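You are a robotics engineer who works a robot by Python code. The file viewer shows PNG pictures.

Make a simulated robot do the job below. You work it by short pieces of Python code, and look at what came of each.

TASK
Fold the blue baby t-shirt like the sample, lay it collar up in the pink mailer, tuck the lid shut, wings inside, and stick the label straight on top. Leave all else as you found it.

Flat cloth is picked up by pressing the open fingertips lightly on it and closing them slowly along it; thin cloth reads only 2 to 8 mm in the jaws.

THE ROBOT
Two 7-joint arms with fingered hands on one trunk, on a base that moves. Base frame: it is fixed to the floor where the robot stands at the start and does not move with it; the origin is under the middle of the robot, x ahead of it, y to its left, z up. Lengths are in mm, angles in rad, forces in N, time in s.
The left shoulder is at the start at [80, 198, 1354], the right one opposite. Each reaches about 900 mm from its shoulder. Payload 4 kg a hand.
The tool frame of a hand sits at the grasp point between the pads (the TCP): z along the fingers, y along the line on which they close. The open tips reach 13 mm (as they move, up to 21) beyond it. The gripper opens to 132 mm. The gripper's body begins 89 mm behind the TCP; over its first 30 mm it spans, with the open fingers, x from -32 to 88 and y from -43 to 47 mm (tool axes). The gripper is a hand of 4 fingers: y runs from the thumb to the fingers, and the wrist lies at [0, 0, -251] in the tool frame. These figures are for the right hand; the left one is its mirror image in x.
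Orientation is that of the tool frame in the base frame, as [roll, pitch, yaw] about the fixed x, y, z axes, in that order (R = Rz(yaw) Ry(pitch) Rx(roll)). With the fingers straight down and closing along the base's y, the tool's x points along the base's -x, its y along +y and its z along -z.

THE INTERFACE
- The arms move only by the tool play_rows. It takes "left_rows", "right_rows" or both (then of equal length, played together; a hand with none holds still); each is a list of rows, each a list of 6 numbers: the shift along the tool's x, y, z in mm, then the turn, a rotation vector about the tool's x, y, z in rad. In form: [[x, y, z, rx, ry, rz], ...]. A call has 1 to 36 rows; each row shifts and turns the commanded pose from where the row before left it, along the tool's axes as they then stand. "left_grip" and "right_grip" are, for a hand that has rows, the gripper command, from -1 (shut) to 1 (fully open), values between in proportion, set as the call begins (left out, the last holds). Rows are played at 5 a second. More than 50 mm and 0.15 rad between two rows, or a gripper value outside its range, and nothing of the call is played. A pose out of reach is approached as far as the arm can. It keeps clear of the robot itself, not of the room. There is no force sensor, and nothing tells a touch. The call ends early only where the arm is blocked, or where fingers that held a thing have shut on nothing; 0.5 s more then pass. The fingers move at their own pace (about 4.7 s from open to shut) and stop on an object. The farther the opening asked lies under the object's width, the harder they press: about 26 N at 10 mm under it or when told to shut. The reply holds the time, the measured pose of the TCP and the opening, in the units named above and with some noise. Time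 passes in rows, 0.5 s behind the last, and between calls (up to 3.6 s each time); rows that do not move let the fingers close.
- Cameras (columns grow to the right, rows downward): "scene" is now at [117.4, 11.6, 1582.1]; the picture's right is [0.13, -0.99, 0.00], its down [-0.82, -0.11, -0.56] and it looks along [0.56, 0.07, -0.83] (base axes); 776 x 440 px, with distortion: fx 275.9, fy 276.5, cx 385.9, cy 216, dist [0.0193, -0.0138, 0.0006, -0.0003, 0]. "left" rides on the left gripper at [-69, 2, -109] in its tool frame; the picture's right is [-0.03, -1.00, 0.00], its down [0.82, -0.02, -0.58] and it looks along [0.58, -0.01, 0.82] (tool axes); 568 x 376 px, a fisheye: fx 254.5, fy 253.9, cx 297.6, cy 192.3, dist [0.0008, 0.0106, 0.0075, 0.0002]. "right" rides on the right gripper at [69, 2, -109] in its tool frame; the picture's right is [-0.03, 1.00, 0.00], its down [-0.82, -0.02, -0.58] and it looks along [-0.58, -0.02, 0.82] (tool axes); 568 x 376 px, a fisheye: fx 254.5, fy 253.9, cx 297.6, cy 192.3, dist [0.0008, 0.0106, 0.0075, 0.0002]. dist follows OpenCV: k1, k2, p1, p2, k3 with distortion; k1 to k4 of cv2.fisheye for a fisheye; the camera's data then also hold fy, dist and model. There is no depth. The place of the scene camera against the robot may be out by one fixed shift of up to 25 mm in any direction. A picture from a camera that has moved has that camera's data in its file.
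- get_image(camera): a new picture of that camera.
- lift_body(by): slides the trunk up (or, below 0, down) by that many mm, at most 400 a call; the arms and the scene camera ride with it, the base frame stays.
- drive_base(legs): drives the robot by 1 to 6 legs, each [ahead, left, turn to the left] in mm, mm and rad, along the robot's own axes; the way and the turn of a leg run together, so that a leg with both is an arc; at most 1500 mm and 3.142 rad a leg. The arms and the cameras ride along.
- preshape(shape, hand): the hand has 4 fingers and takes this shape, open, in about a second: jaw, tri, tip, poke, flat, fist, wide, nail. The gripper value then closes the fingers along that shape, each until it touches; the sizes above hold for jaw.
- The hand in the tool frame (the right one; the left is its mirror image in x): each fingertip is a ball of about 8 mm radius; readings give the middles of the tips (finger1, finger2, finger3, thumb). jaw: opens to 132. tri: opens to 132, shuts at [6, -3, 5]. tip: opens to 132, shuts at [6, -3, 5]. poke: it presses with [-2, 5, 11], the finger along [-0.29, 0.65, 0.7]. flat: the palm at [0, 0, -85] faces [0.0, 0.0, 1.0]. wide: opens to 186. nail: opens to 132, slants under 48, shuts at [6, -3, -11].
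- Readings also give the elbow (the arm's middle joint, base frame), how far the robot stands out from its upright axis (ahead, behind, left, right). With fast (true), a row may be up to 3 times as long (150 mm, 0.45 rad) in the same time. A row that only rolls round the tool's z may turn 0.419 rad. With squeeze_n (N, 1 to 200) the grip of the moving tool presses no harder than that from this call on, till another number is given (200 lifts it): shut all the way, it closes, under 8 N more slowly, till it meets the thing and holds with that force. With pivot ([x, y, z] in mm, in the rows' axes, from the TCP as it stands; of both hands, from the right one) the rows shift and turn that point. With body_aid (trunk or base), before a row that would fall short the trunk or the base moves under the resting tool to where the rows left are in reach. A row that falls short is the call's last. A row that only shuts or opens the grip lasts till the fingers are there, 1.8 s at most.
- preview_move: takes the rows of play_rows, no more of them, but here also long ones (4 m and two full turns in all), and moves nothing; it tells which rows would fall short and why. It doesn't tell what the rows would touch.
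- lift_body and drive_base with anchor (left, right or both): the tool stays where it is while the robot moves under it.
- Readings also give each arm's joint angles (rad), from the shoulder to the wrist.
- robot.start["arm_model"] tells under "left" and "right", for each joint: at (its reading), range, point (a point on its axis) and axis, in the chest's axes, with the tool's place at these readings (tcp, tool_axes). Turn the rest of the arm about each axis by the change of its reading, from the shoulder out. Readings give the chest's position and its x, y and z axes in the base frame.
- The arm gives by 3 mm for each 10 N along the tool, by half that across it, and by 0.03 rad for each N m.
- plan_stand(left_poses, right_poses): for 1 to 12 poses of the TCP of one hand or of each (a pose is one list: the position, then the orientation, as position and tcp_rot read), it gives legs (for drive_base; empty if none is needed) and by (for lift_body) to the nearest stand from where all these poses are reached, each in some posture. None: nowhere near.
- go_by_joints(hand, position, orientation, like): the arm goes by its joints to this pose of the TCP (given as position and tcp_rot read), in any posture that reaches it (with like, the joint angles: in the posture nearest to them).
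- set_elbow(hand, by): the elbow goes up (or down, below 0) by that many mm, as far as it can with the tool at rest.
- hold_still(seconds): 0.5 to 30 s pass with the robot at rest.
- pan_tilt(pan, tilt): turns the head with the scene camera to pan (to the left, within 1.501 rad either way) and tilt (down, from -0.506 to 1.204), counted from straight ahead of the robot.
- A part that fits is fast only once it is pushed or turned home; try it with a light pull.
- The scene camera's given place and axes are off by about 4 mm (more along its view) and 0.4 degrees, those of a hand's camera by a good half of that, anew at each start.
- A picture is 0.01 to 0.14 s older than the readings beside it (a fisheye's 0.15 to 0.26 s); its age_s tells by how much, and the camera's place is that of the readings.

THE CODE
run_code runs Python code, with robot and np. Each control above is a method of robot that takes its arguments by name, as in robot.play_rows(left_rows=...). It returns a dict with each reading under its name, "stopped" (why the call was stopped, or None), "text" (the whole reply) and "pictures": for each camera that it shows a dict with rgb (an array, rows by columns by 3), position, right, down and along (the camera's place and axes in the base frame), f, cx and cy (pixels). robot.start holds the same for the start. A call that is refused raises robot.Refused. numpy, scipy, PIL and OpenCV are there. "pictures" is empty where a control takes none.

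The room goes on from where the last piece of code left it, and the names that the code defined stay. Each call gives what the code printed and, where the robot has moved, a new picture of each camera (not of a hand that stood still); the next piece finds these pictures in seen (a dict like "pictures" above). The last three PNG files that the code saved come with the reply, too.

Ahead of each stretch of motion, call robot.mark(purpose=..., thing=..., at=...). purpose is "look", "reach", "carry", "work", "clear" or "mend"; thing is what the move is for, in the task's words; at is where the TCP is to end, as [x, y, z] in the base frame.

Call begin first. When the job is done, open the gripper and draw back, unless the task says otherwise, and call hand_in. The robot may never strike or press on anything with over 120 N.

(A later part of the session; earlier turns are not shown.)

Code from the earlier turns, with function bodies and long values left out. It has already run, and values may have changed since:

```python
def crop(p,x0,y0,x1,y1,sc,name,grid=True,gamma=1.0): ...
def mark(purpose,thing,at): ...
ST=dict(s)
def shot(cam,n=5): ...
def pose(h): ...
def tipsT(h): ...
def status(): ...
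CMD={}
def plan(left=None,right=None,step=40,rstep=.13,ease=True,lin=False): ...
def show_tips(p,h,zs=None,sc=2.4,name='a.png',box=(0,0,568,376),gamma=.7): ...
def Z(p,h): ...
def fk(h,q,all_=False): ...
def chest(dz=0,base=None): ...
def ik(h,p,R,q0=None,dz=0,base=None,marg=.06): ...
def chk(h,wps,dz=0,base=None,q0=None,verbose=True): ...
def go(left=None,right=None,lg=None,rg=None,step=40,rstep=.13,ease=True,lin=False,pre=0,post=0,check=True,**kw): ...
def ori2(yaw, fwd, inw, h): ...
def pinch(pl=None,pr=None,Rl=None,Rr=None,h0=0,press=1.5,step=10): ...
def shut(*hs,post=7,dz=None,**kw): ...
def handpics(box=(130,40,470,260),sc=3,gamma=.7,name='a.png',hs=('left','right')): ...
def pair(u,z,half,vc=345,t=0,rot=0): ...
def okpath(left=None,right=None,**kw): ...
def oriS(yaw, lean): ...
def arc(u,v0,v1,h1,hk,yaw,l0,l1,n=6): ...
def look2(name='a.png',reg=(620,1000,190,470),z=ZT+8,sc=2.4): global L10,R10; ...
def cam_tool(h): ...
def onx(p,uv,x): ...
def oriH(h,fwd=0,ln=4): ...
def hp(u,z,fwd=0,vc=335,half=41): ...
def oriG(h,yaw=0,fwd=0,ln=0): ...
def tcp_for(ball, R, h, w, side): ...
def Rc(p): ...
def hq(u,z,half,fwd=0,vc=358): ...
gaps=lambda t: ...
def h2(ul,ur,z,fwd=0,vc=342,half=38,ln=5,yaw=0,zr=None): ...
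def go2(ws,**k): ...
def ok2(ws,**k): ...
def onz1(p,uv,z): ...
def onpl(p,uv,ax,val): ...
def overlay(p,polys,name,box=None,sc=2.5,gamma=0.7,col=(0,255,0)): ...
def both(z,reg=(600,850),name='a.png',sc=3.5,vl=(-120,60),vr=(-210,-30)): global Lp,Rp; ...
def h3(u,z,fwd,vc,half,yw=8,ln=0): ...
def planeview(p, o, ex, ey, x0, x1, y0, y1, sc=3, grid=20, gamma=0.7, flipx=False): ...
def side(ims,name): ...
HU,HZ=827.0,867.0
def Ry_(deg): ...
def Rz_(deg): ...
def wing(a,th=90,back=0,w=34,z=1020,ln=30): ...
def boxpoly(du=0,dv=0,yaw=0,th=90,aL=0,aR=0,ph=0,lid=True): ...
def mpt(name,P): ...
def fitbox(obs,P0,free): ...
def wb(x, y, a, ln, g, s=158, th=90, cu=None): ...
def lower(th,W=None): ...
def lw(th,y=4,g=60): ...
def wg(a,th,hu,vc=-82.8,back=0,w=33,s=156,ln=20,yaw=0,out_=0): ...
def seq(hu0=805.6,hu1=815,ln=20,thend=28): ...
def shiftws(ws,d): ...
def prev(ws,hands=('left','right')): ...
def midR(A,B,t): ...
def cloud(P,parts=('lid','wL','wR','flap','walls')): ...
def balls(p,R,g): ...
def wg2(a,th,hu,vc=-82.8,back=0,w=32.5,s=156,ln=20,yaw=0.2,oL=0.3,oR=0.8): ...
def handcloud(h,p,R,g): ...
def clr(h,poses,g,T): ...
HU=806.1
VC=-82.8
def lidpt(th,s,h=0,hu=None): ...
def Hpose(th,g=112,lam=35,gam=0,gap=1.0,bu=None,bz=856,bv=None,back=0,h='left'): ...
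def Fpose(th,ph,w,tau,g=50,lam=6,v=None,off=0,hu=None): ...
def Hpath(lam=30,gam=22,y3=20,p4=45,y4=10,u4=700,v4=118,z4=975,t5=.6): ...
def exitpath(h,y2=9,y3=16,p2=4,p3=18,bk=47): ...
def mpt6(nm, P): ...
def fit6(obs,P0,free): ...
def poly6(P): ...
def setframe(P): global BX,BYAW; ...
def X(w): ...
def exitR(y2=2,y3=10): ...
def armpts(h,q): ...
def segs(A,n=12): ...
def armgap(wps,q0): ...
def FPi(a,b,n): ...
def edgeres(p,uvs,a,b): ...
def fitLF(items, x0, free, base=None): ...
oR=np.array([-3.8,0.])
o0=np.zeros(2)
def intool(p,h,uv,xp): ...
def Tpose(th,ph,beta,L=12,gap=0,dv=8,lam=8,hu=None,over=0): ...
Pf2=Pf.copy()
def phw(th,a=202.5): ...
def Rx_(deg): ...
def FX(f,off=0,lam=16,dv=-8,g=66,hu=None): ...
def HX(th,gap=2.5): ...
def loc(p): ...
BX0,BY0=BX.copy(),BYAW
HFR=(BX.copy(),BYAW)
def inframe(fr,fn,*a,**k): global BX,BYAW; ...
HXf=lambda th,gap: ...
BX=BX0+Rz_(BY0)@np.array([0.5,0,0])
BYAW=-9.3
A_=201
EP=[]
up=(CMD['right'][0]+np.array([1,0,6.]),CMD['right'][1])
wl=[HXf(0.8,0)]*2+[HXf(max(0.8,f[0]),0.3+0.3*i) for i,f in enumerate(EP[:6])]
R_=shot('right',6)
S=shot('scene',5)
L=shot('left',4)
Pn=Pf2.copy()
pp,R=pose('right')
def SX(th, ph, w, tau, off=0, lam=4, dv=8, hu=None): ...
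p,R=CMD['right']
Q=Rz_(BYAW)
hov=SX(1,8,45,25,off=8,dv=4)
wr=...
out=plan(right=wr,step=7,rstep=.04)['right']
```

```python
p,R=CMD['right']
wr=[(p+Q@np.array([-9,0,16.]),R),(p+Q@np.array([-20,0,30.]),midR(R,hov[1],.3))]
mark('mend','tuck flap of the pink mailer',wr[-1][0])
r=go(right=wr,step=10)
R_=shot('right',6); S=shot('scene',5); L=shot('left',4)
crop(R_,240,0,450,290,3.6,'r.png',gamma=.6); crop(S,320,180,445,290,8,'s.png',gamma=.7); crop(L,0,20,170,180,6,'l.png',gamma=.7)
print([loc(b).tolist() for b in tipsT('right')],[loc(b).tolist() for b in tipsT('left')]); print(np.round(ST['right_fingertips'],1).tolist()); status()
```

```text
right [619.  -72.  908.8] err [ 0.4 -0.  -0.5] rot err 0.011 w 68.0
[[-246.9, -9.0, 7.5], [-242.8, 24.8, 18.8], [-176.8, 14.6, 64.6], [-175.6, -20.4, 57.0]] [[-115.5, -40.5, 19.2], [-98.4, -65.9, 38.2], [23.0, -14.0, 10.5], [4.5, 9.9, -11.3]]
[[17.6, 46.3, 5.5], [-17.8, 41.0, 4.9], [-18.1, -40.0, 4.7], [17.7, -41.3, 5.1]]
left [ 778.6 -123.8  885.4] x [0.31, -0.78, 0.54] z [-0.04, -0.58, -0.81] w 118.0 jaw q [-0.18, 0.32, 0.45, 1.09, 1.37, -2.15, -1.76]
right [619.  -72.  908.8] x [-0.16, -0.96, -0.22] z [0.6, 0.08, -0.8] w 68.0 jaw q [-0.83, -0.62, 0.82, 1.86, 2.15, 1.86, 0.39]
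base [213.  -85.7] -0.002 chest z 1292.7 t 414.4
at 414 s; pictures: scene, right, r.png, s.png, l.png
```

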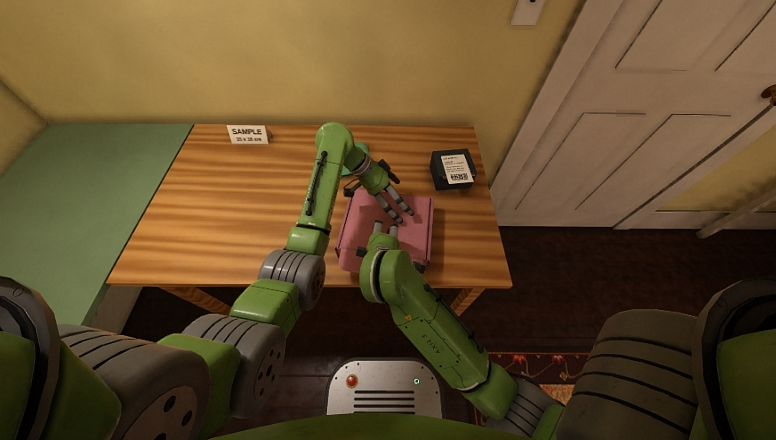

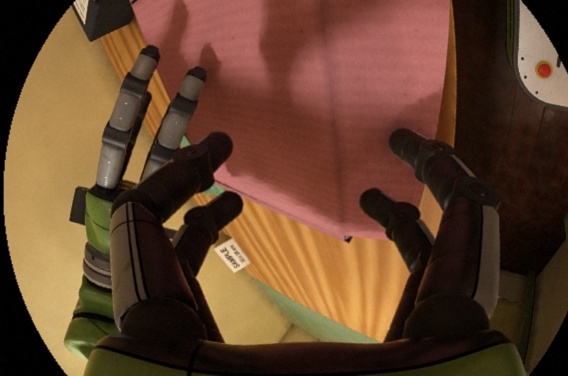

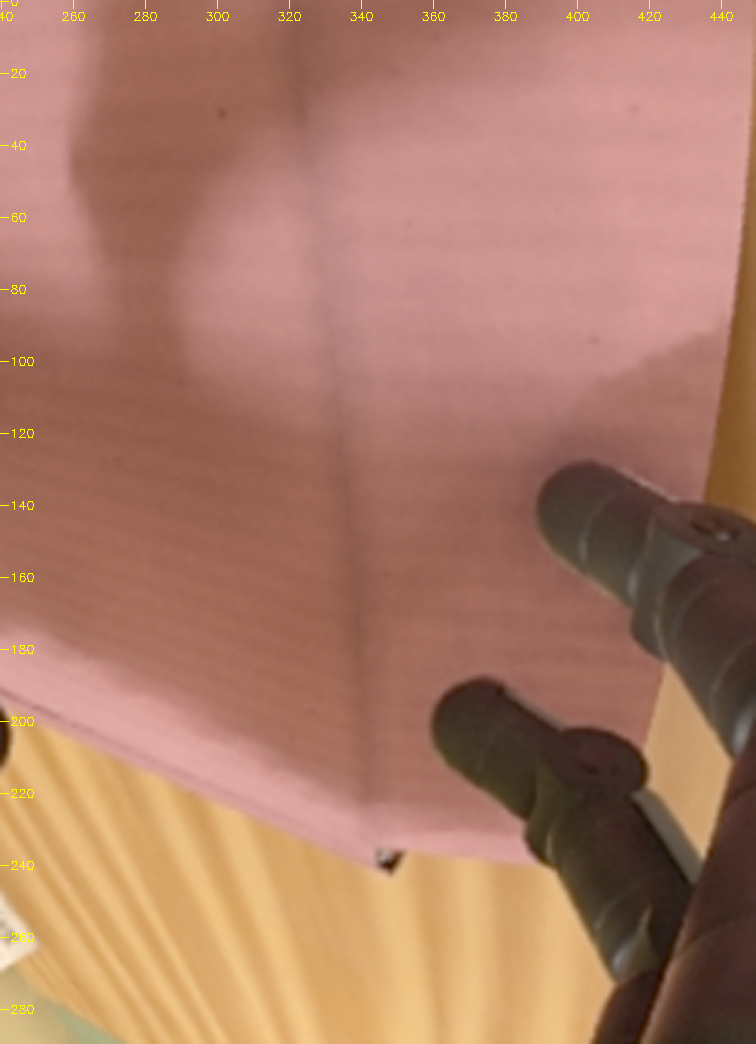

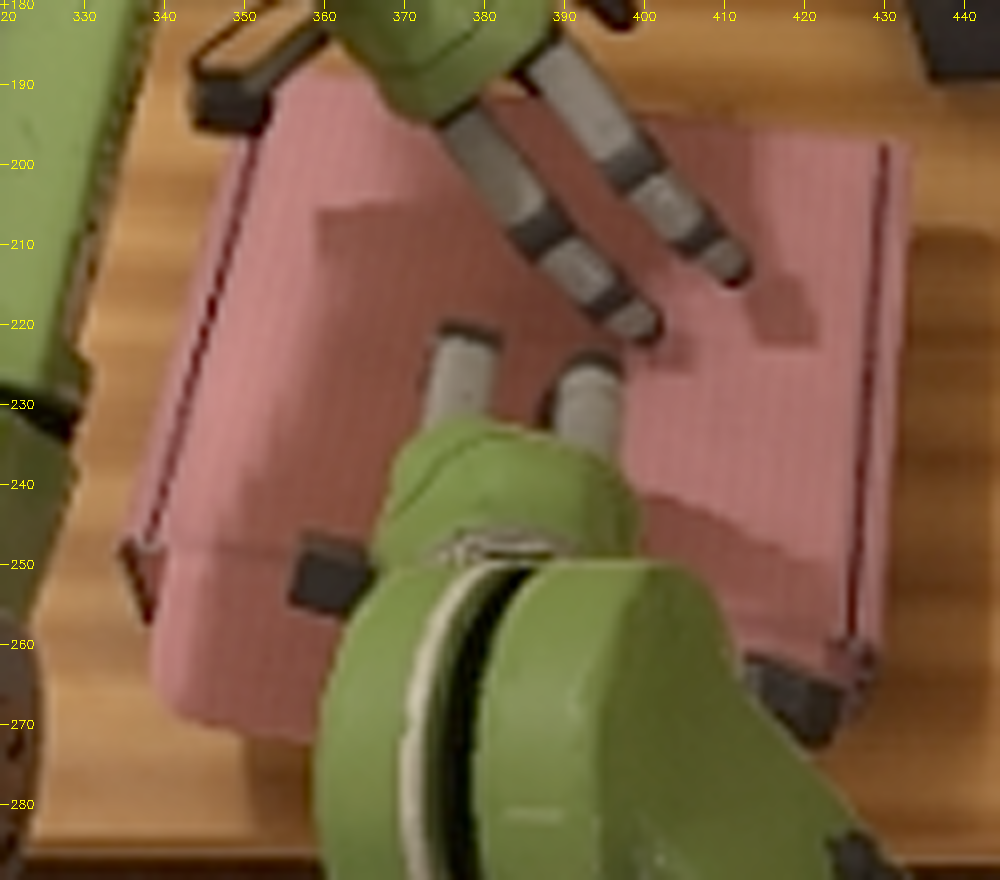

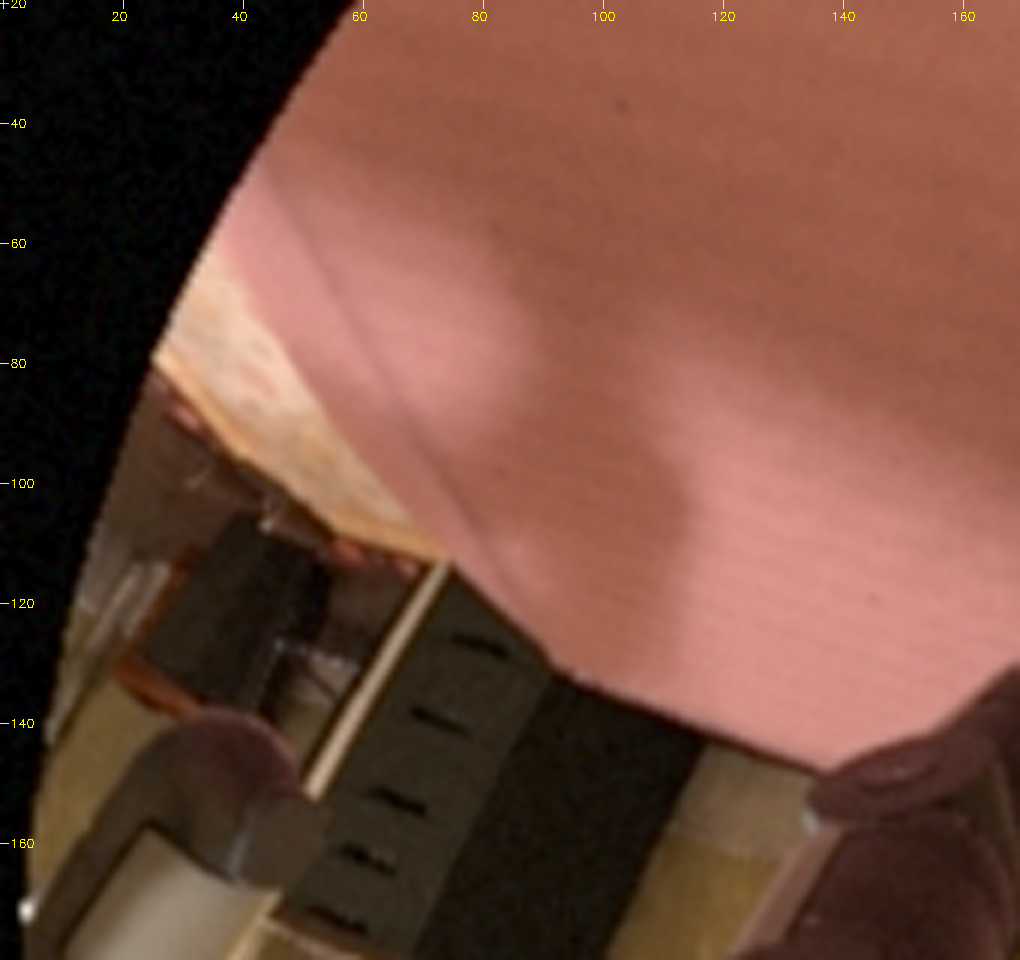

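```python
for nm,uv,z in (('crease',(322,10),871),('crease',(332,100),871),('crease',(340,190),871),('crease end',(342,228),871),('wall corner',(348.5,242),866)):
    print(nm,loc(onz1(R_,np.array(uv)+oR,z)))
for nm,uv,z in (('crease',(346,248.5),871),('crease',(415,258.5),871),('cornerFL',(334.5,247.5),866),('BR',(433.3,197.3),866),('back',(400,193.5),868),('back',(358,188),868),('gapL',(340,237),868),('gapL',(350,202),868),('gapR',(426.3,250),868),('gapR',(430,201),868)):
    print('S',nm,loc(onz1(S,uv,z)))
crop(L,280,60,568,230,3.5,'l.png',gamma=.7)
for uv in ((449,20),(443,90),(437,135),(421,195)):
    o=[]
    for z in (860,855,850): o.append(loc(onz1(R_,np.array(uv)+oR,z)).tolist())
    print('tip',o)
for uv in ((48,80),(60,97)): print('L tip',[loc(onz1(L,uv,z)).tolist() for z in (860,855,850)])
for uv in ((52,62),(75,100)): print('L crease',[loc(onz1(L,uv,z)).tolist() for z in (873,871,869)])
```

```text
crease [-212.3  -74.     4. ]
crease [-211.8  -25.4    4. ]
crease [-212.    44.2    4. ]
crease end [-211.7   90.4    4. ]
wall corner [-215.   117.1   -1. ]
S crease [-216.2   85.6    4. ]
S crease [-215.1  -94.8    4. ]
S cornerFL [-216.   117.3   -1. ]
S BR [ -10.  -127.7   -1. ]
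S back [-13.6 -28.9   1. ]
S back [-13.5  98.7   1. ]
S gapL [-184.3  110.3    1. ]
S gapL [-67.8 110.5   1. ]
S gapR [-185.1 -121.5    1. ]
S gapR [ -26.5 -118.9    1. ]
tip [[-267.1, -70.9, -7.0], [-266.7, -70.3, -12.0], [-266.2, -69.7, -17.0]]
tip [[-267.5, -37.6, -7.0], [-267.1, -35.6, -12.0], [-266.6, -33.6, -17.0]]
tip [[-268.2, -12.0, -7.0], [-267.8, -8.9, -12.0], [-267.4, -5.9, -17.0]]
tip [[-266.8, 34.5, -7.0], [-266.4, 39.5, -12.0], [-266.0, 44.5, -17.0]]
L tip [[-243.9, -71.5, -7.0], [-254.2, -81.9, -12.0], [-264.5, -92.2, -17.0]]
L tip [[-242.1, -94.4, -7.0], [-252.3, -106.2, -12.0], [-262.5, -118.1, -17.0]]
L crease [[-200.8, -21.7, 6.0], [-204.5, -25.1, 4.0], [-208.1, -28.6, 2.0]]
L crease [[-198.9, -59.5, 6.0], [-202.5, -64.1, 4.0], [-206.1, -68.7, 2.0]]
at 414 s; pictures: l.png
```

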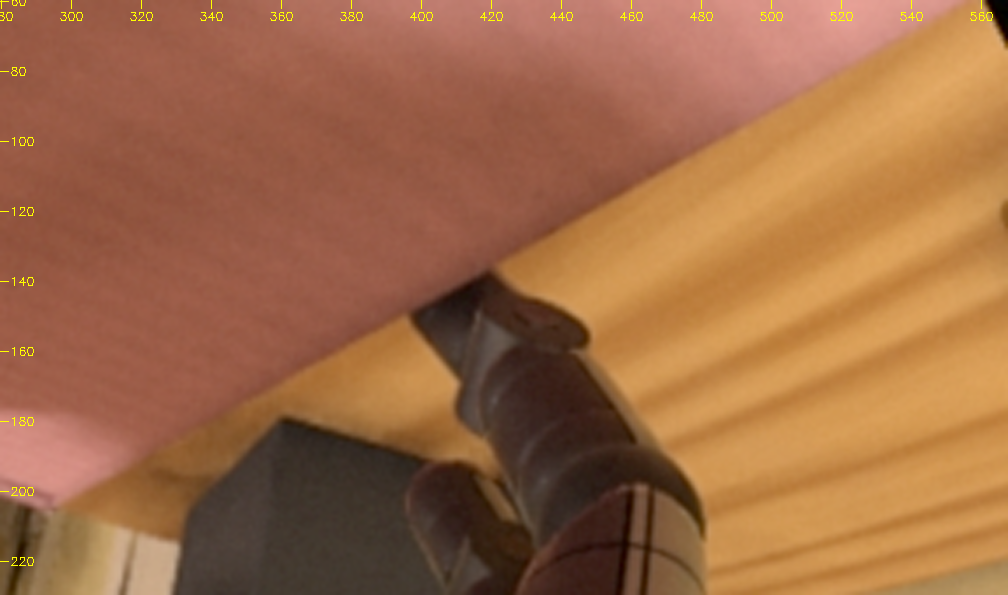

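```python
Q=Rz_(BYAW)
HFR=(HFR[0]+Q@np.array([-10,-4,0.]),HFR[1])
BX=BX+Q@np.array([-14,-5,0.])
hov=SX(0.4,18,43,25,off=6,dv=8)
p,R=CMD['right']; print(loc(p),loc(hov[0]))
wr=[(p+Q@np.array([-12,2,2.]),midR(R,hov[1],.3)),(hov[0]+Q@np.array([10,0,36.]),midR(R,hov[1],.7)),(hov[0]+Q@np.array([-3,0,20.]),hov[1]),hov]
wl=[HXf(2.4,1.5),HXf(1.8,1),HXf(1.2,.5),HXf(1.0,0.3)]
out=plan(wl,wr,step=6,rstep=.04)['right']
print([loc(b[np.argmin(b[:,2])]).round().tolist() for b in [balls(pp,RR,max(0,68-5.6*i)) for i,(pp,RR) in enumerate(out)]])
mark('reach','tuck flap of the pink mailer',hov[0])
r=go(left=wl,right=wr,rg=-1,step=6,rstep=.04,squeeze_n=200)
R_=shot('right',6); S=shot('scene',5); L=shot('left',4)
crop(R_,130,0,400,290,3.4,'r.png',gamma=.6); crop(S,320,180,445,290,8,'s.png',gamma=.7)
print([loc(b).tolist() for b in tipsT('right')],[loc(b).tolist() for b in tipsT('left')]); print(np.round(ST['right_fingertips'],1).tolist(),np.round(ST['left_fingertips'],1).tolist())
```

```text
[-198.6    6.2   42.3] [-245.2    7.7    8.7]
[[-234.0, -5.0, 13.0], [-238.0, -5.0, 16.0], [-242.0, -6.0, 19.0], [-246.0, -6.0, 21.0], [-250.0, -7.0, 23.0], [-254.0, -8.0, 25.0], [-257.0, -8.0, 27.0], [-260.0, -9.0, 25.0], [-262.0, -9.0, 21.0], [-261.0, -10.0, 17.0], [-259.0, -10.0, 13.0], [-256.0, -10.0, 8.0], [-252.0, -10.0, 3.0], [-250.0, -10.0, -0.0]]
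left [ 767.1 -125.7  882.2] err [ 2.  -0.9  1.1] rot err 0.006 w 119.6
right [573.4 -62.9 874.8] err [ 0.5  0.2 -0.9] rot err 0.010 w 0.0
[[-249.8, -10.1, -1.9], [-248.1, 26.3, 1.2], [-237.4, 26.2, 6.7], [-238.9, -9.7, 4.0]] [[-112.6, -38.7, 13.1], [-96.5, -64.4, 32.6], [26.3, -13.2, 10.1], [10.9, 14.1, -11.5]]
[[18.7, 8.2, 5.4], [-17.9, 6.6, 5.6], [-18.2, -5.4, 5.3], [17.8, -4.2, 4.8]] [[-17.8, 68.6, 4.8], [18.2, 67.1, 5.0], [18.6, -67.9, 4.7], [-19.5, -67.9, 5.4]]
at 418 s; pictures: scene, right, left, r.png, s.png
```

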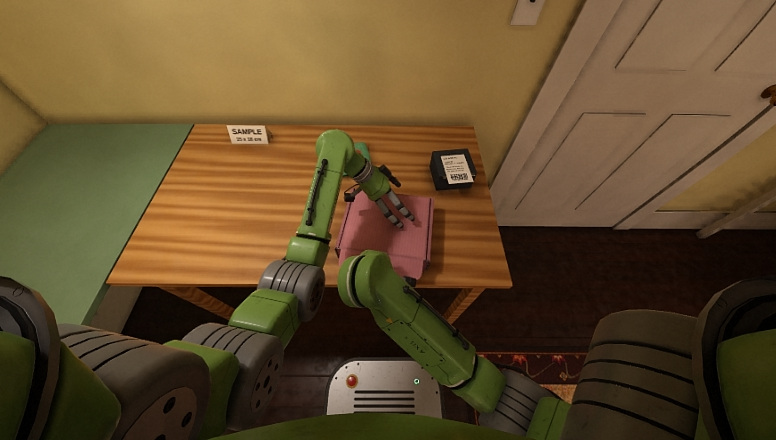

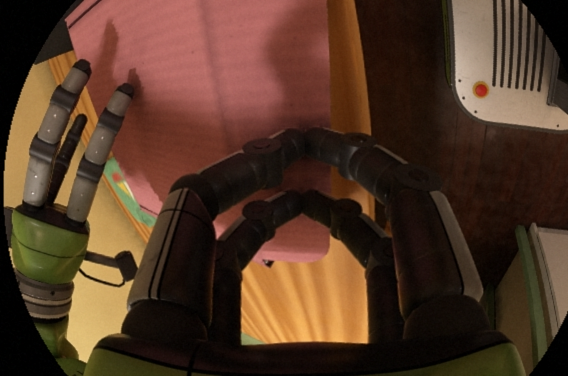

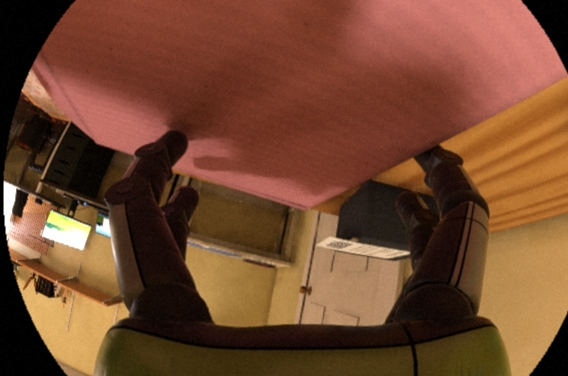

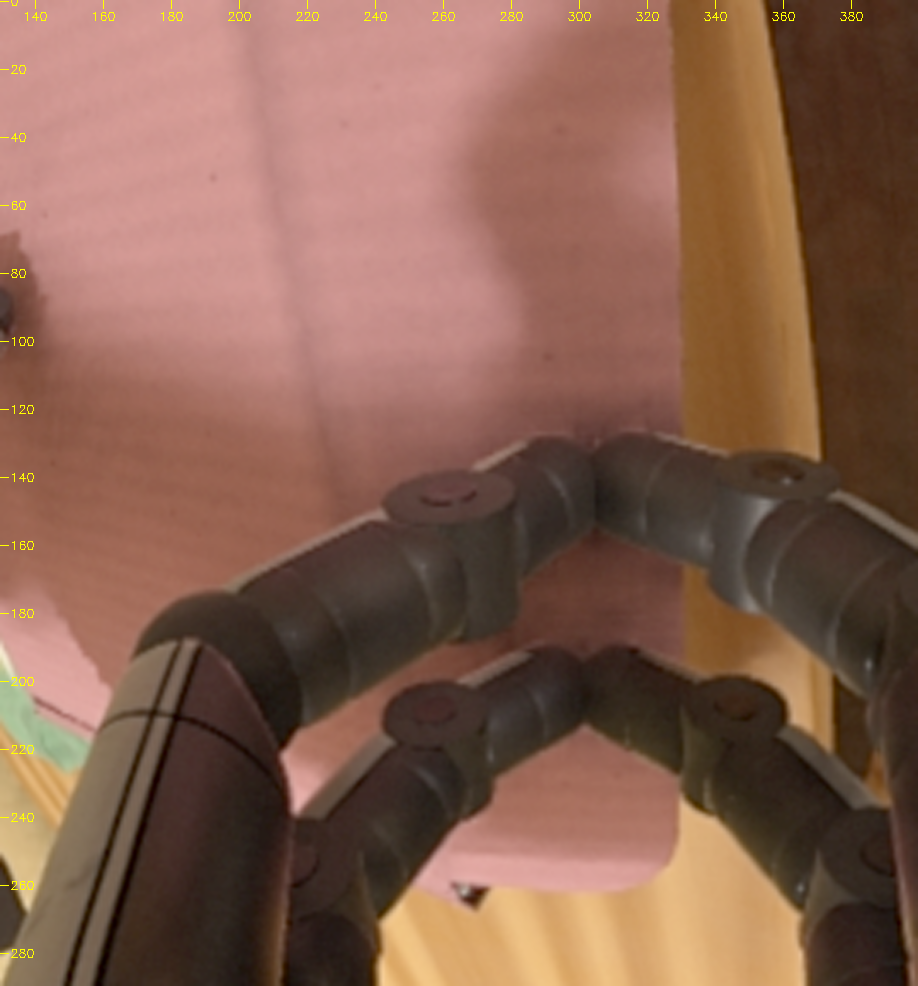

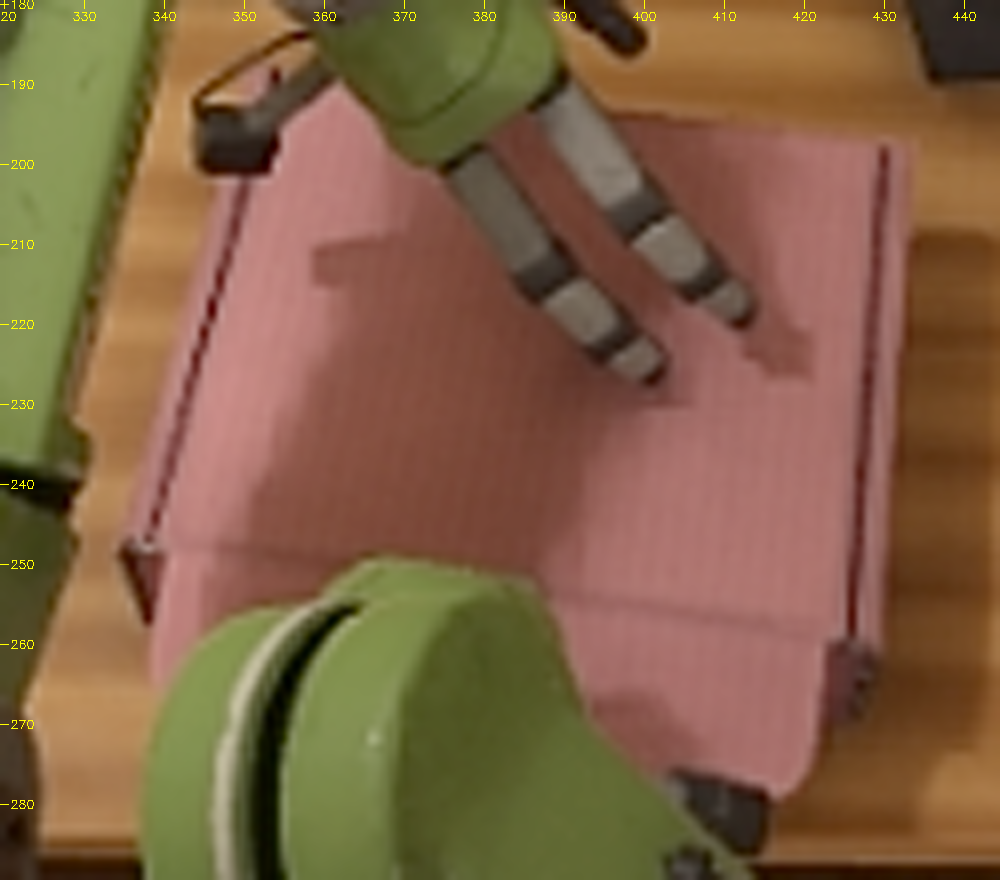

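```python
print([loc(onz1(R_,np.array(uv)+oR,z)).tolist() for uv,z in (((203,10),869),((221,100),869),((328,10),850),((330,100),850))])
A_=200.5
EP=[]
for th,tau,w,sh in ((.45,25,44,0),(.75,31,44,0),(1.1,39,44,.5),(1.8,48,44,1.5),(3,54,43.5,2.5),(5.4,56,42,2.5)):
    EP.append((th,phw(th,A_)[0],w,tau,sh))
print(np.round(EP,1))
wr=[SX(t,f,w,tau,off=-1.5,hu=HU+sh) for t,f,w,tau,sh in EP]
wl=[HXf(max(0.6,f[0]),-0.5+0.5*i) for i,f in enumerate(EP)]
print([loc(w[0]).tolist() for w in wr])
q,_,_=ik('left',*wl[-1]); AL=armpts('left',q); print(armgap(wr,ST['right_joint angles'])[0])
mark('work','tuck flap of the pink mailer',wr[-1][0])
r=go(left=wl,right=wr,step=5,rstep=.05)
R_=shot('right',6); S=shot('scene',5); L=shot('left',4)
crop(R_,100,0,400,320,3.1,'r.png',gamma=.6); crop(S,320,180,445,290,8,'s.png',gamma=.7)
print([loc(b).tolist() for b in tipsT('right')],[loc(b).tolist() for b in tipsT('left')]); print(np.round(ST['right_fingertips'],1).tolist(),np.round(ST['left_fingertips'],1).tolist())
```

```text
[[-194.7, -79.8, 2.0], [-196.3, -29.8, 2.0], [-251.7, -72.0, -17.0], [-251.5, -26.8, -17.0]]
[[ 0.4 16.2 44.  25.   0. ]
 [ 0.8 28.9 44.  31.   0. ]
 [ 1.1 40.  44.  39.   0.5]
 [ 1.8 54.5 44.  48.   1.5]
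 [ 3.  67.3 43.5 54.   2.5]
 [ 5.4 78.5 42.  56.   2.5]]
[[-244.0, 7.7, 3.1], [-242.4, 7.7, -6.3], [-239.1, 7.7, -13.5], [-232.8, 7.8, -20.1], [-225.6, 7.8, -21.8], [-219.7, 7.8, -15.8]]
[133, 134, 137, 146, 154, 153]
left [ 771.8 -126.6  888.9] err [ 4.  -0.7  3. ] rot err 0.015 w 119.9
right [596.1 -66.8 850.3] err [-1.9  0.3 -0.9] rot err 0.006 w 0.0
[[-222.0, -9.1, -25.6], [-221.1, 26.6, -21.9], [-215.8, 25.5, -14.2], [-218.1, -10.6, -18.2]] [[-107.5, -39.7, 24.7], [-89.9, -64.9, 43.5], [30.5, -12.5, 12.0], [15.8, 14.8, -6.9]]
[[17.5, 6.5, 4.0], [-18.4, 5.2, 4.0], [-17.9, -4.2, 4.1], [18.4, -1.9, 3.0]] [[-17.8, 68.6, 4.8], [18.2, 67.1, 5.0], [18.6, -67.9, 4.7], [-17.7, -69.9, 3.4]]
at 421 s; pictures: scene, right, left, r.png, s.png
```

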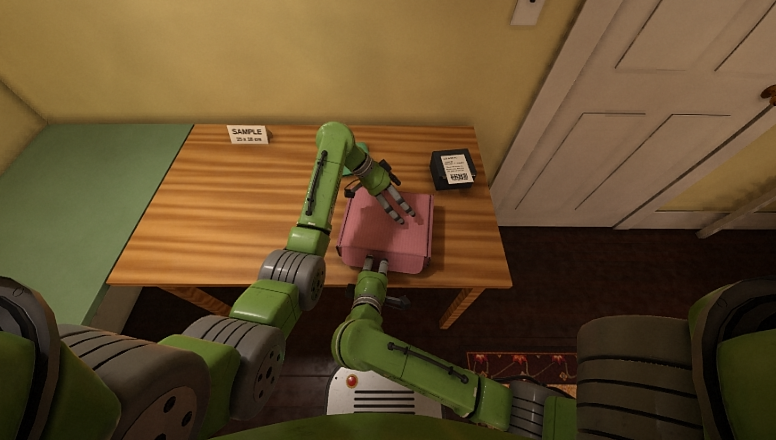

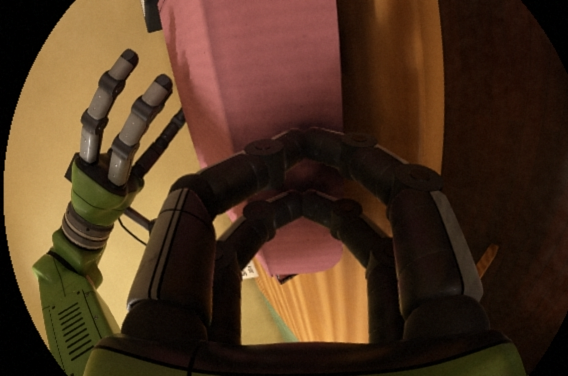

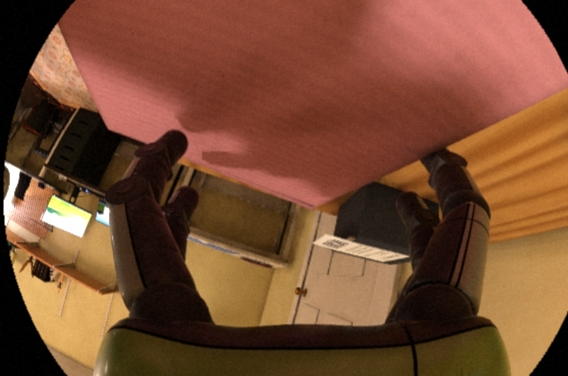

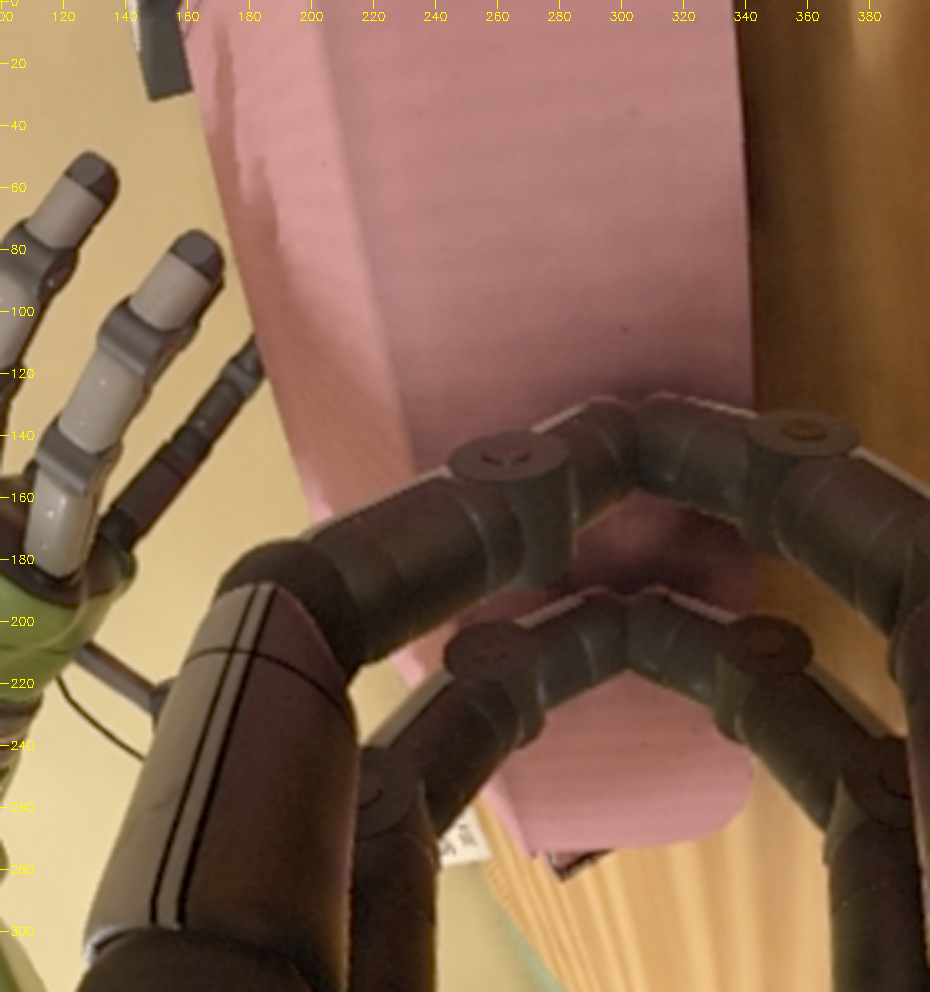

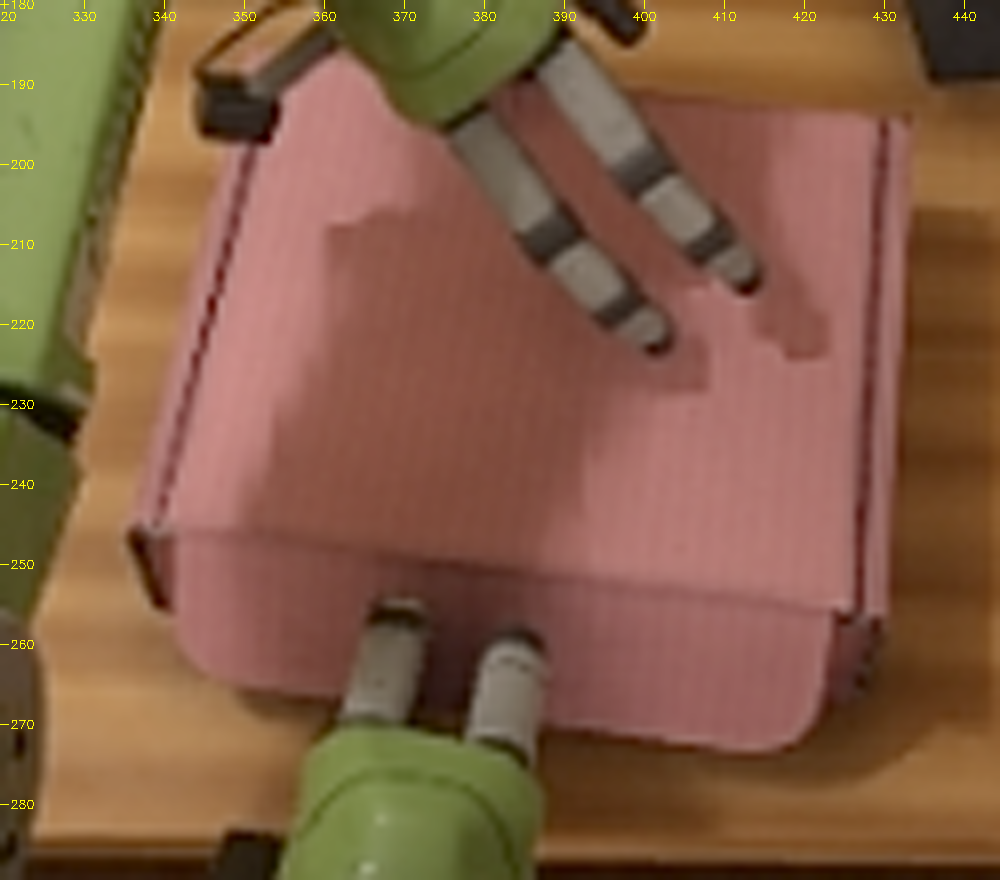

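```python
def frameP():
    # model parameters du,dv of the present frame
    c=mpt6(('lid',-77,0),[0,0,BYAW,0,0,0,0,0,0,0]); return BX[0]-c[0],BX[1]-c[1]
du,dv=frameP(); print(du,dv)
items=[(R_,'crease',(205,20),oR),(R_,'crease',(219,85),oR),(R_,'crease',(233,145),oR),(R_,'creaseL',(268.5,275),oR),(R_,'tip',(338,20),oR),(R_,'tip',(341.5,90),oR),(R_,'tip',(343,240),oR),(R_,('box',(626,45,866)),(281,283),oR),
(R_,'hinge',(166,45),oR),(R_,'hinge',(193,140),oR),
(S,'crease',(350,246.7),o0),(S,'crease',(410,253.7),o0),(S,'tip',(355,265.8),o0),(S,'tip',(405,272),o0),(S,('box',(626,45,866)),(335.5,246),o0),(S,('box',(626,-200,866)),(429.8,257),o0),(S,('box',(829.5,-200,866)),(433,194.5),o0),
(L,'creaseR',(105,131),o0),(L,'crease',(76,65),o0),(L,'hinge',(330,203),o0),(L,'hinge',(500,120),o0)]
x=fitLF(items,[du,dv,BYAW,3,65,55.7,197],[0,1,2,3,4])
Pf=np.array([x[0],x[1],x[2],x[3],87,88,x[4],0,0,0]); print('hinge',loc(mpt6(('lid',-77,0),Pf)),'crease',loc(mpt6(('lid',-77,197),Pf)),'tip',loc(mpt6(('flap',-77,55.7),Pf)))
overlay(R_,poly6(Pf),'r.png',sc=1.8,gamma=.7); overlay(L,poly6(Pf),'l.png',sc=1.8,gamma=.7); overlay(S,poly6(Pf),'s.png',box=(300,150,480,300),sc=5)
```

```text
-13.596554776176731 -16.812556142332213
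[-6.7, -19.6, -8.2, 0.8, 49.8, 55.7, 197.0] [-2.3, -1.1, -1.1, 3.0, -0.9, 3.9, 2.8, 1.5, 0.9, -1.3, -4.2, -2.6, 1.5, 0.6, 0.3, -0.3, 0.9, 0.2, -0.4, 1.5, 0.4, 1.0, 1.8, -3.0, -1.8, -4.7, -1.7]
hinge [7.2 0.4 0. ] crease [-189.7   -3.5    2.6] tip [-226.2   -4.2  -39.4]
at 421 s; pictures: r.png, l.png, s.png
```

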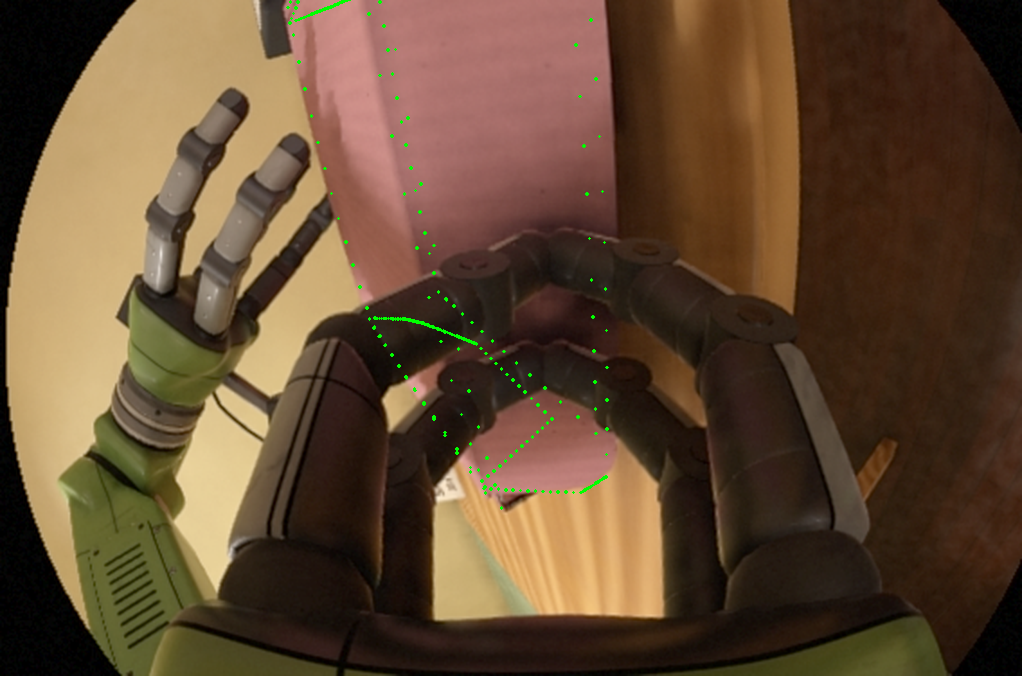

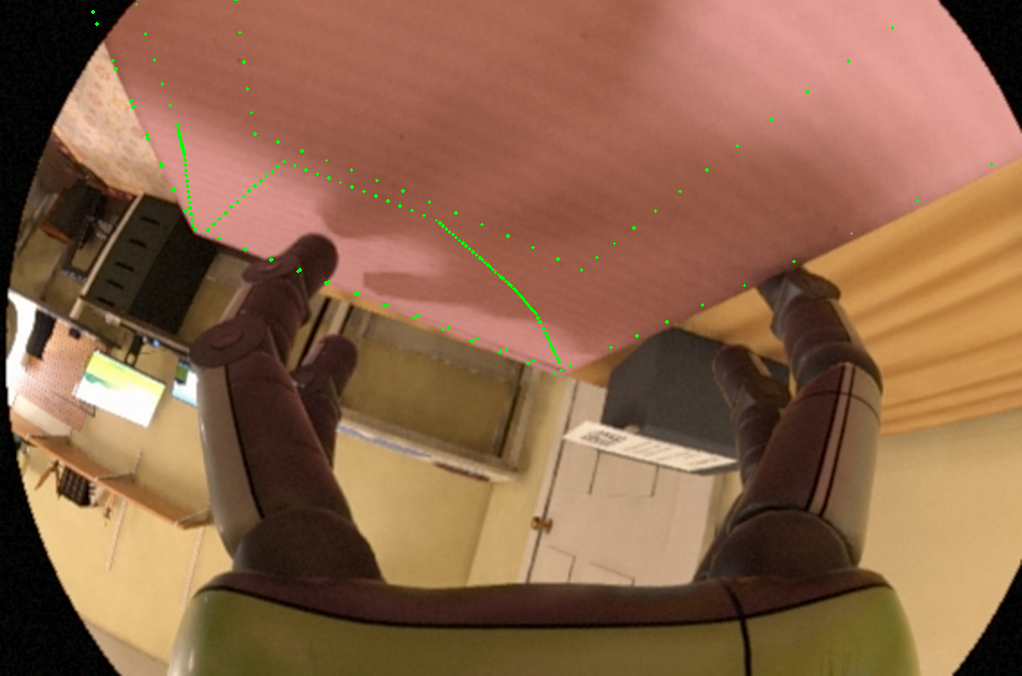

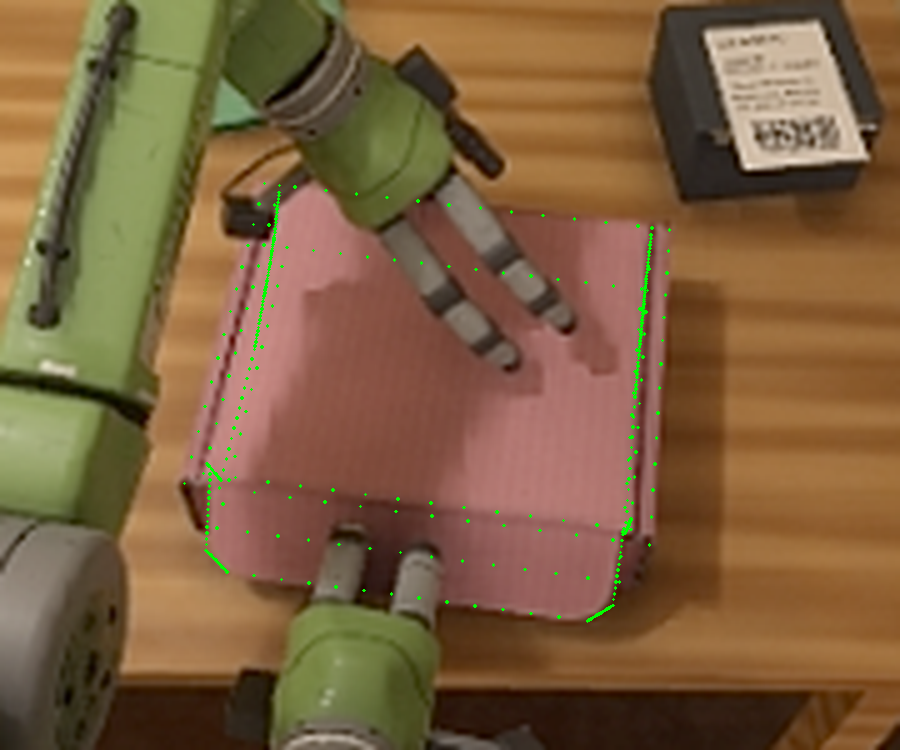

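```python
BX=mpt6(('lid',-77,0),Pf); BYAW=Pf[2]; BX[2]=867
def HXg(th,gap):
    p,R=HXf(th,gap); return (p+np.array([0,0,-3*th/20]),R)
print('cmd now',loc(CMD['right'][0]))
dvF=loc(CMD['right'][0])[1]+0.3
EP=[(1.0,57,38.5,56,2.4),(2.2,65,38,56,3.2),(4,70,37.3,56,4),(7,73,37,56,4.5),(11,74,37,56,4.5)]
wr=[SX(t,t+a,w,tau,off=-1.5,hu=HU+sh,dv=dvF) for t,a,w,tau,sh in EP]
wl=[HXg(max(5.4,f[0]+2),3+0.6*i) for i,f in enumerate(EP)]
print([loc(w[0]).tolist() for w in wr])
q,_,_=ik('left',*wl[-1]); AL=armpts('left',q); print(armgap(wr,ST['right_joint angles'])[0])
mark('work','tuck flap of the pink mailer',wr[-1][0])
r=go(left=wl,right=wr,step=4,rstep=.04)
R_=shot('right',6); S=shot('scene',5); L=shot('left',4)
crop(R_,100,0,400,320,3.1,'r.png',gamma=.6); crop(S,320,180,445,290,8,'s.png',gamma=.7)
print([loc(b).tolist() for b in tipsT('right')],[loc(b).tolist() for b in tipsT('left')]); print(np.round(ST['right_fingertips'],1).tolist(),np.round(ST['left_fingertips'],1).tolist())
```

```text
cmd now [-226.7   11.8  -15.8]
[[-226.7, 11.9, -21.5], [-222.3, 11.9, -20.1], [-218.7, 11.9, -15.1], [-215.7, 11.9, -5.5], [-213.1, 11.9, 7.7]]
[176, 174, 171, 165, 158]
left [ 778.2 -127.   894.7] err [4.7 0.3 2.8] rot err 0.024 w 119.1
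right [609.2 -68.7 874.5] err [-2.3  0.2 -0.2] rot err 0.009 w 0.0
[[-215.9, -5.1, -1.4], [-214.9, 30.6, 2.3], [-209.5, 29.5, 10.0], [-211.0, -6.8, 5.0]] [[-107.7, -39.5, 39.3], [-87.4, -63.6, 56.9], [27.4, -10.9, 9.3], [5.9, 13.3, -9.8]]
[[17.5, 6.5, 4.0], [-18.4, 5.2, 4.0], [-17.9, -4.2, 4.1], [18.6, -1.6, 4.4]] [[-17.8, 68.6, 4.8], [18.2, 67.1, 5.0], [18.6, -67.9, 4.7], [-18.9, -66.0, 5.7]]
at 424 s; pictures: scene, right, left, r.png, s.png
```

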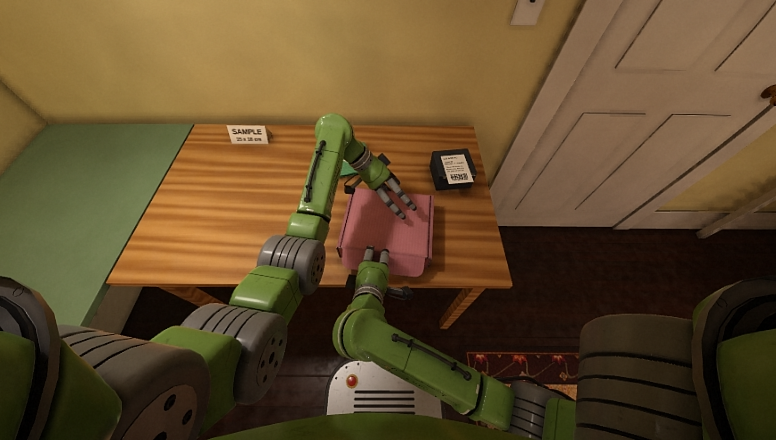

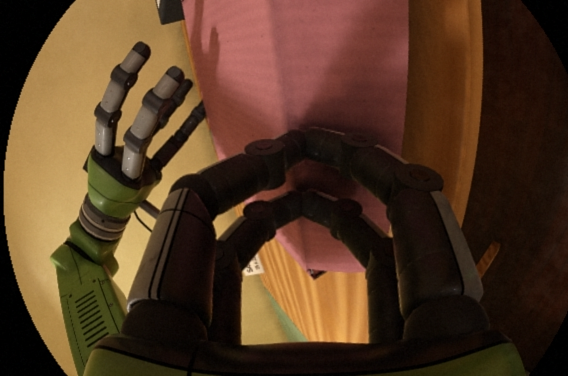

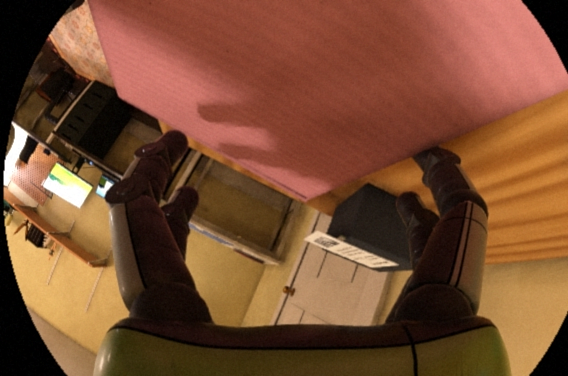

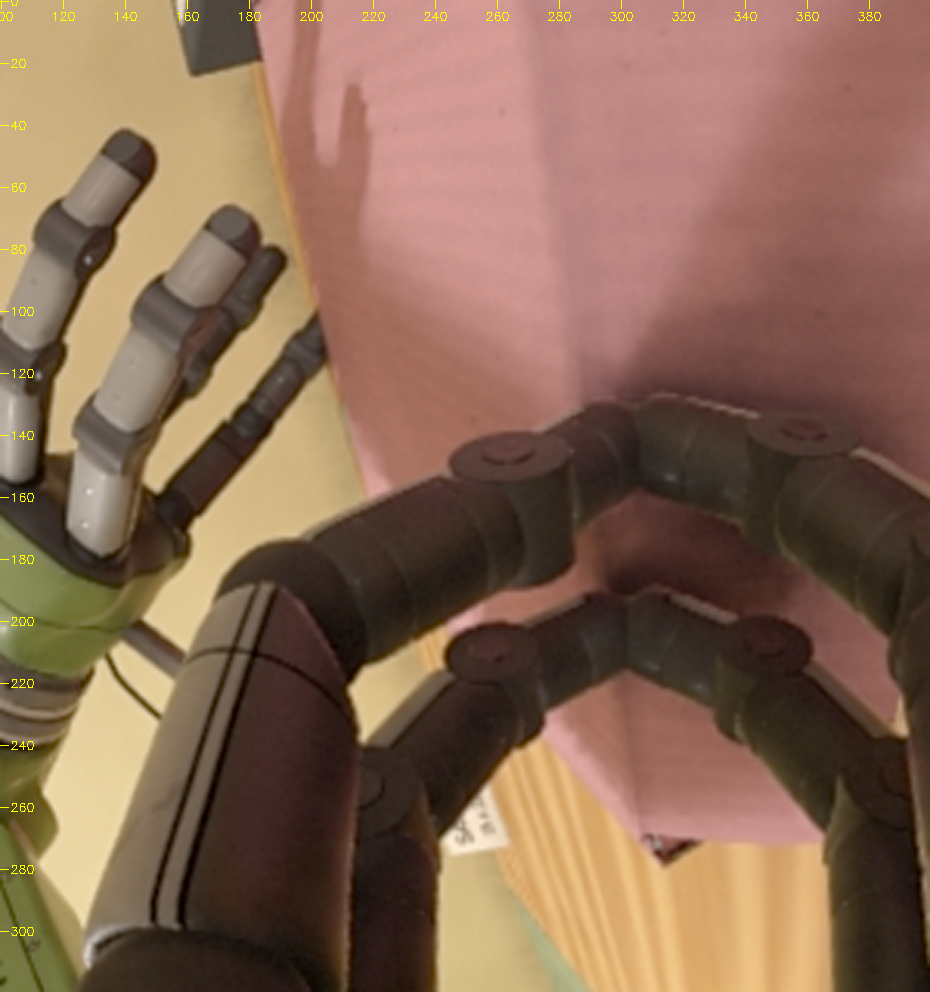

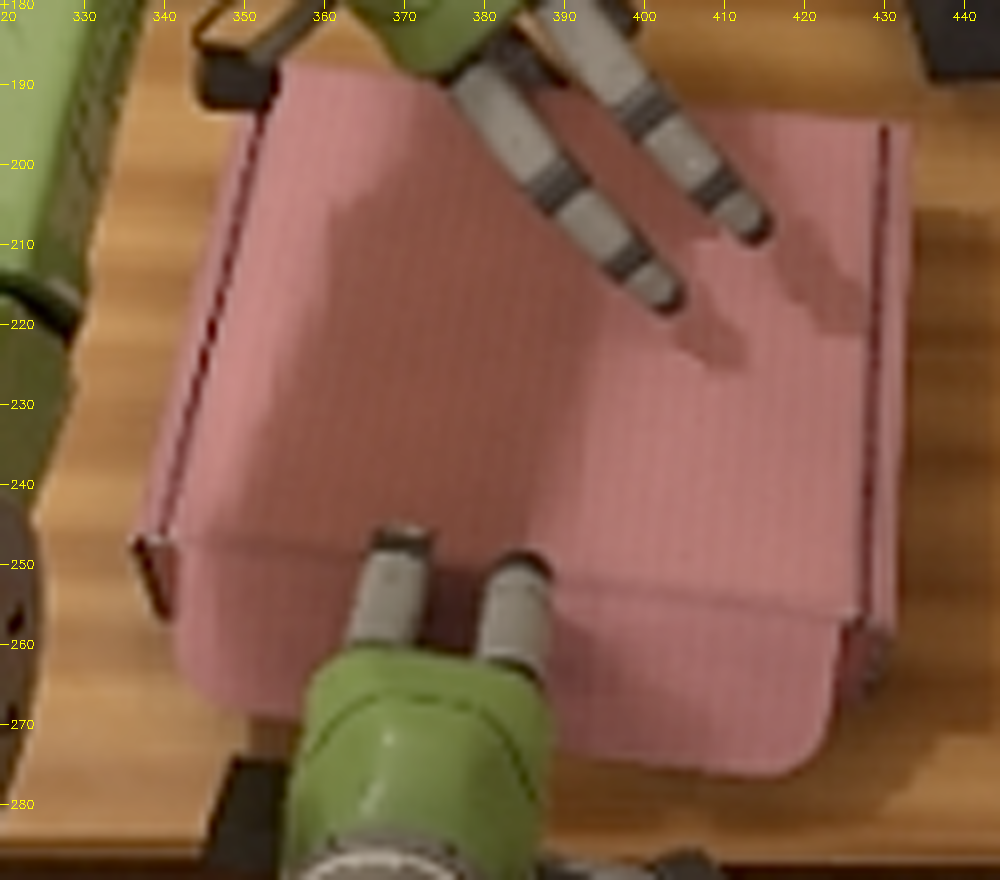

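```python
def MX(hz,z,tau,lam=4,dv=None):
    R=Rx_(lam)@oriH('right',tau,0)
    return X((np.array([HU-hz,VC+(dvF if dv is None else dv),HZ+z])-5.3*R[:,2],R))
print('ball mid now',loc(CMD['right'][0]+5.3*CMD['right'][1][:,2]))
pts=[(220,12,55),(238,4,51),(248,-7,47),(243,-19,48),(234,-28,53),(223,-32,56),(212,-31,56)]
wr=[MX(*q_) for q_ in pts]
wl=[HXg(10,3),HXg(5,1.5),HXg(1.5,0),HXg(1.2,0),HXg(2,0.5),HXg(4,1.5),HXg(6.5,2)]
for w_ in wr[-3:]:
    P,rr=handcloud('right',*w_,0); m=P[:,0]>548; print('lowest over table',(P[m,2]-rr[m]).min().round(1))
mark('mend','tuck flap of the pink mailer',wr[-1][0])
r=go(left=wl,right=wr,step=6,rstep=.05)
R_=shot('right',6); S=shot('scene',5); L=shot('left',4)
crop(R_,100,0,400,320,3.1,'r.png',gamma=.6); crop(S,320,180,445,290,8,'s.png',gamma=.7)
print([loc(b).tolist() for b in tipsT('right')],[loc(b).tolist() for b in tipsT('left')]); print(np.round(ST['right_fingertips'],1).tolist(),np.round(ST['left_fingertips'],1).tolist())
```

```text
ball mid now [-208.7   12.1    4.8]
lowest over table 815.8
lowest over table 809.6
lowest over table 810.2
left [ 773.4 -126.3  891. ] err [ 4.9 -0.1  5.1] rot err 0.026 w 121.2
right [604.  -68.1 840.2] err [-4.2  0.4  1.2] rot err 0.010 w 0.0
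[[-221.0, -5.2, -35.7], [-220.1, 30.5, -31.9], [-214.9, 29.4, -24.2], [-217.2, -5.8, -27.8]] [[-114.0, -37.2, 27.3], [-96.7, -62.6, 46.1], [24.5, -12.9, 13.6], [14.2, 17.3, -6.2]]
[[17.5, 6.5, 4.0], [-18.4, 5.2, 4.0], [-17.9, -4.2, 4.1], [17.5, -2.2, 2.8]] [[-17.8, 68.6, 4.8], [18.2, 67.1, 5.0], [18.6, -67.9, 4.7], [-18.3, -74.6, 2.7]]
at 428 s; pictures: scene, right, left, r.png, s.png
```

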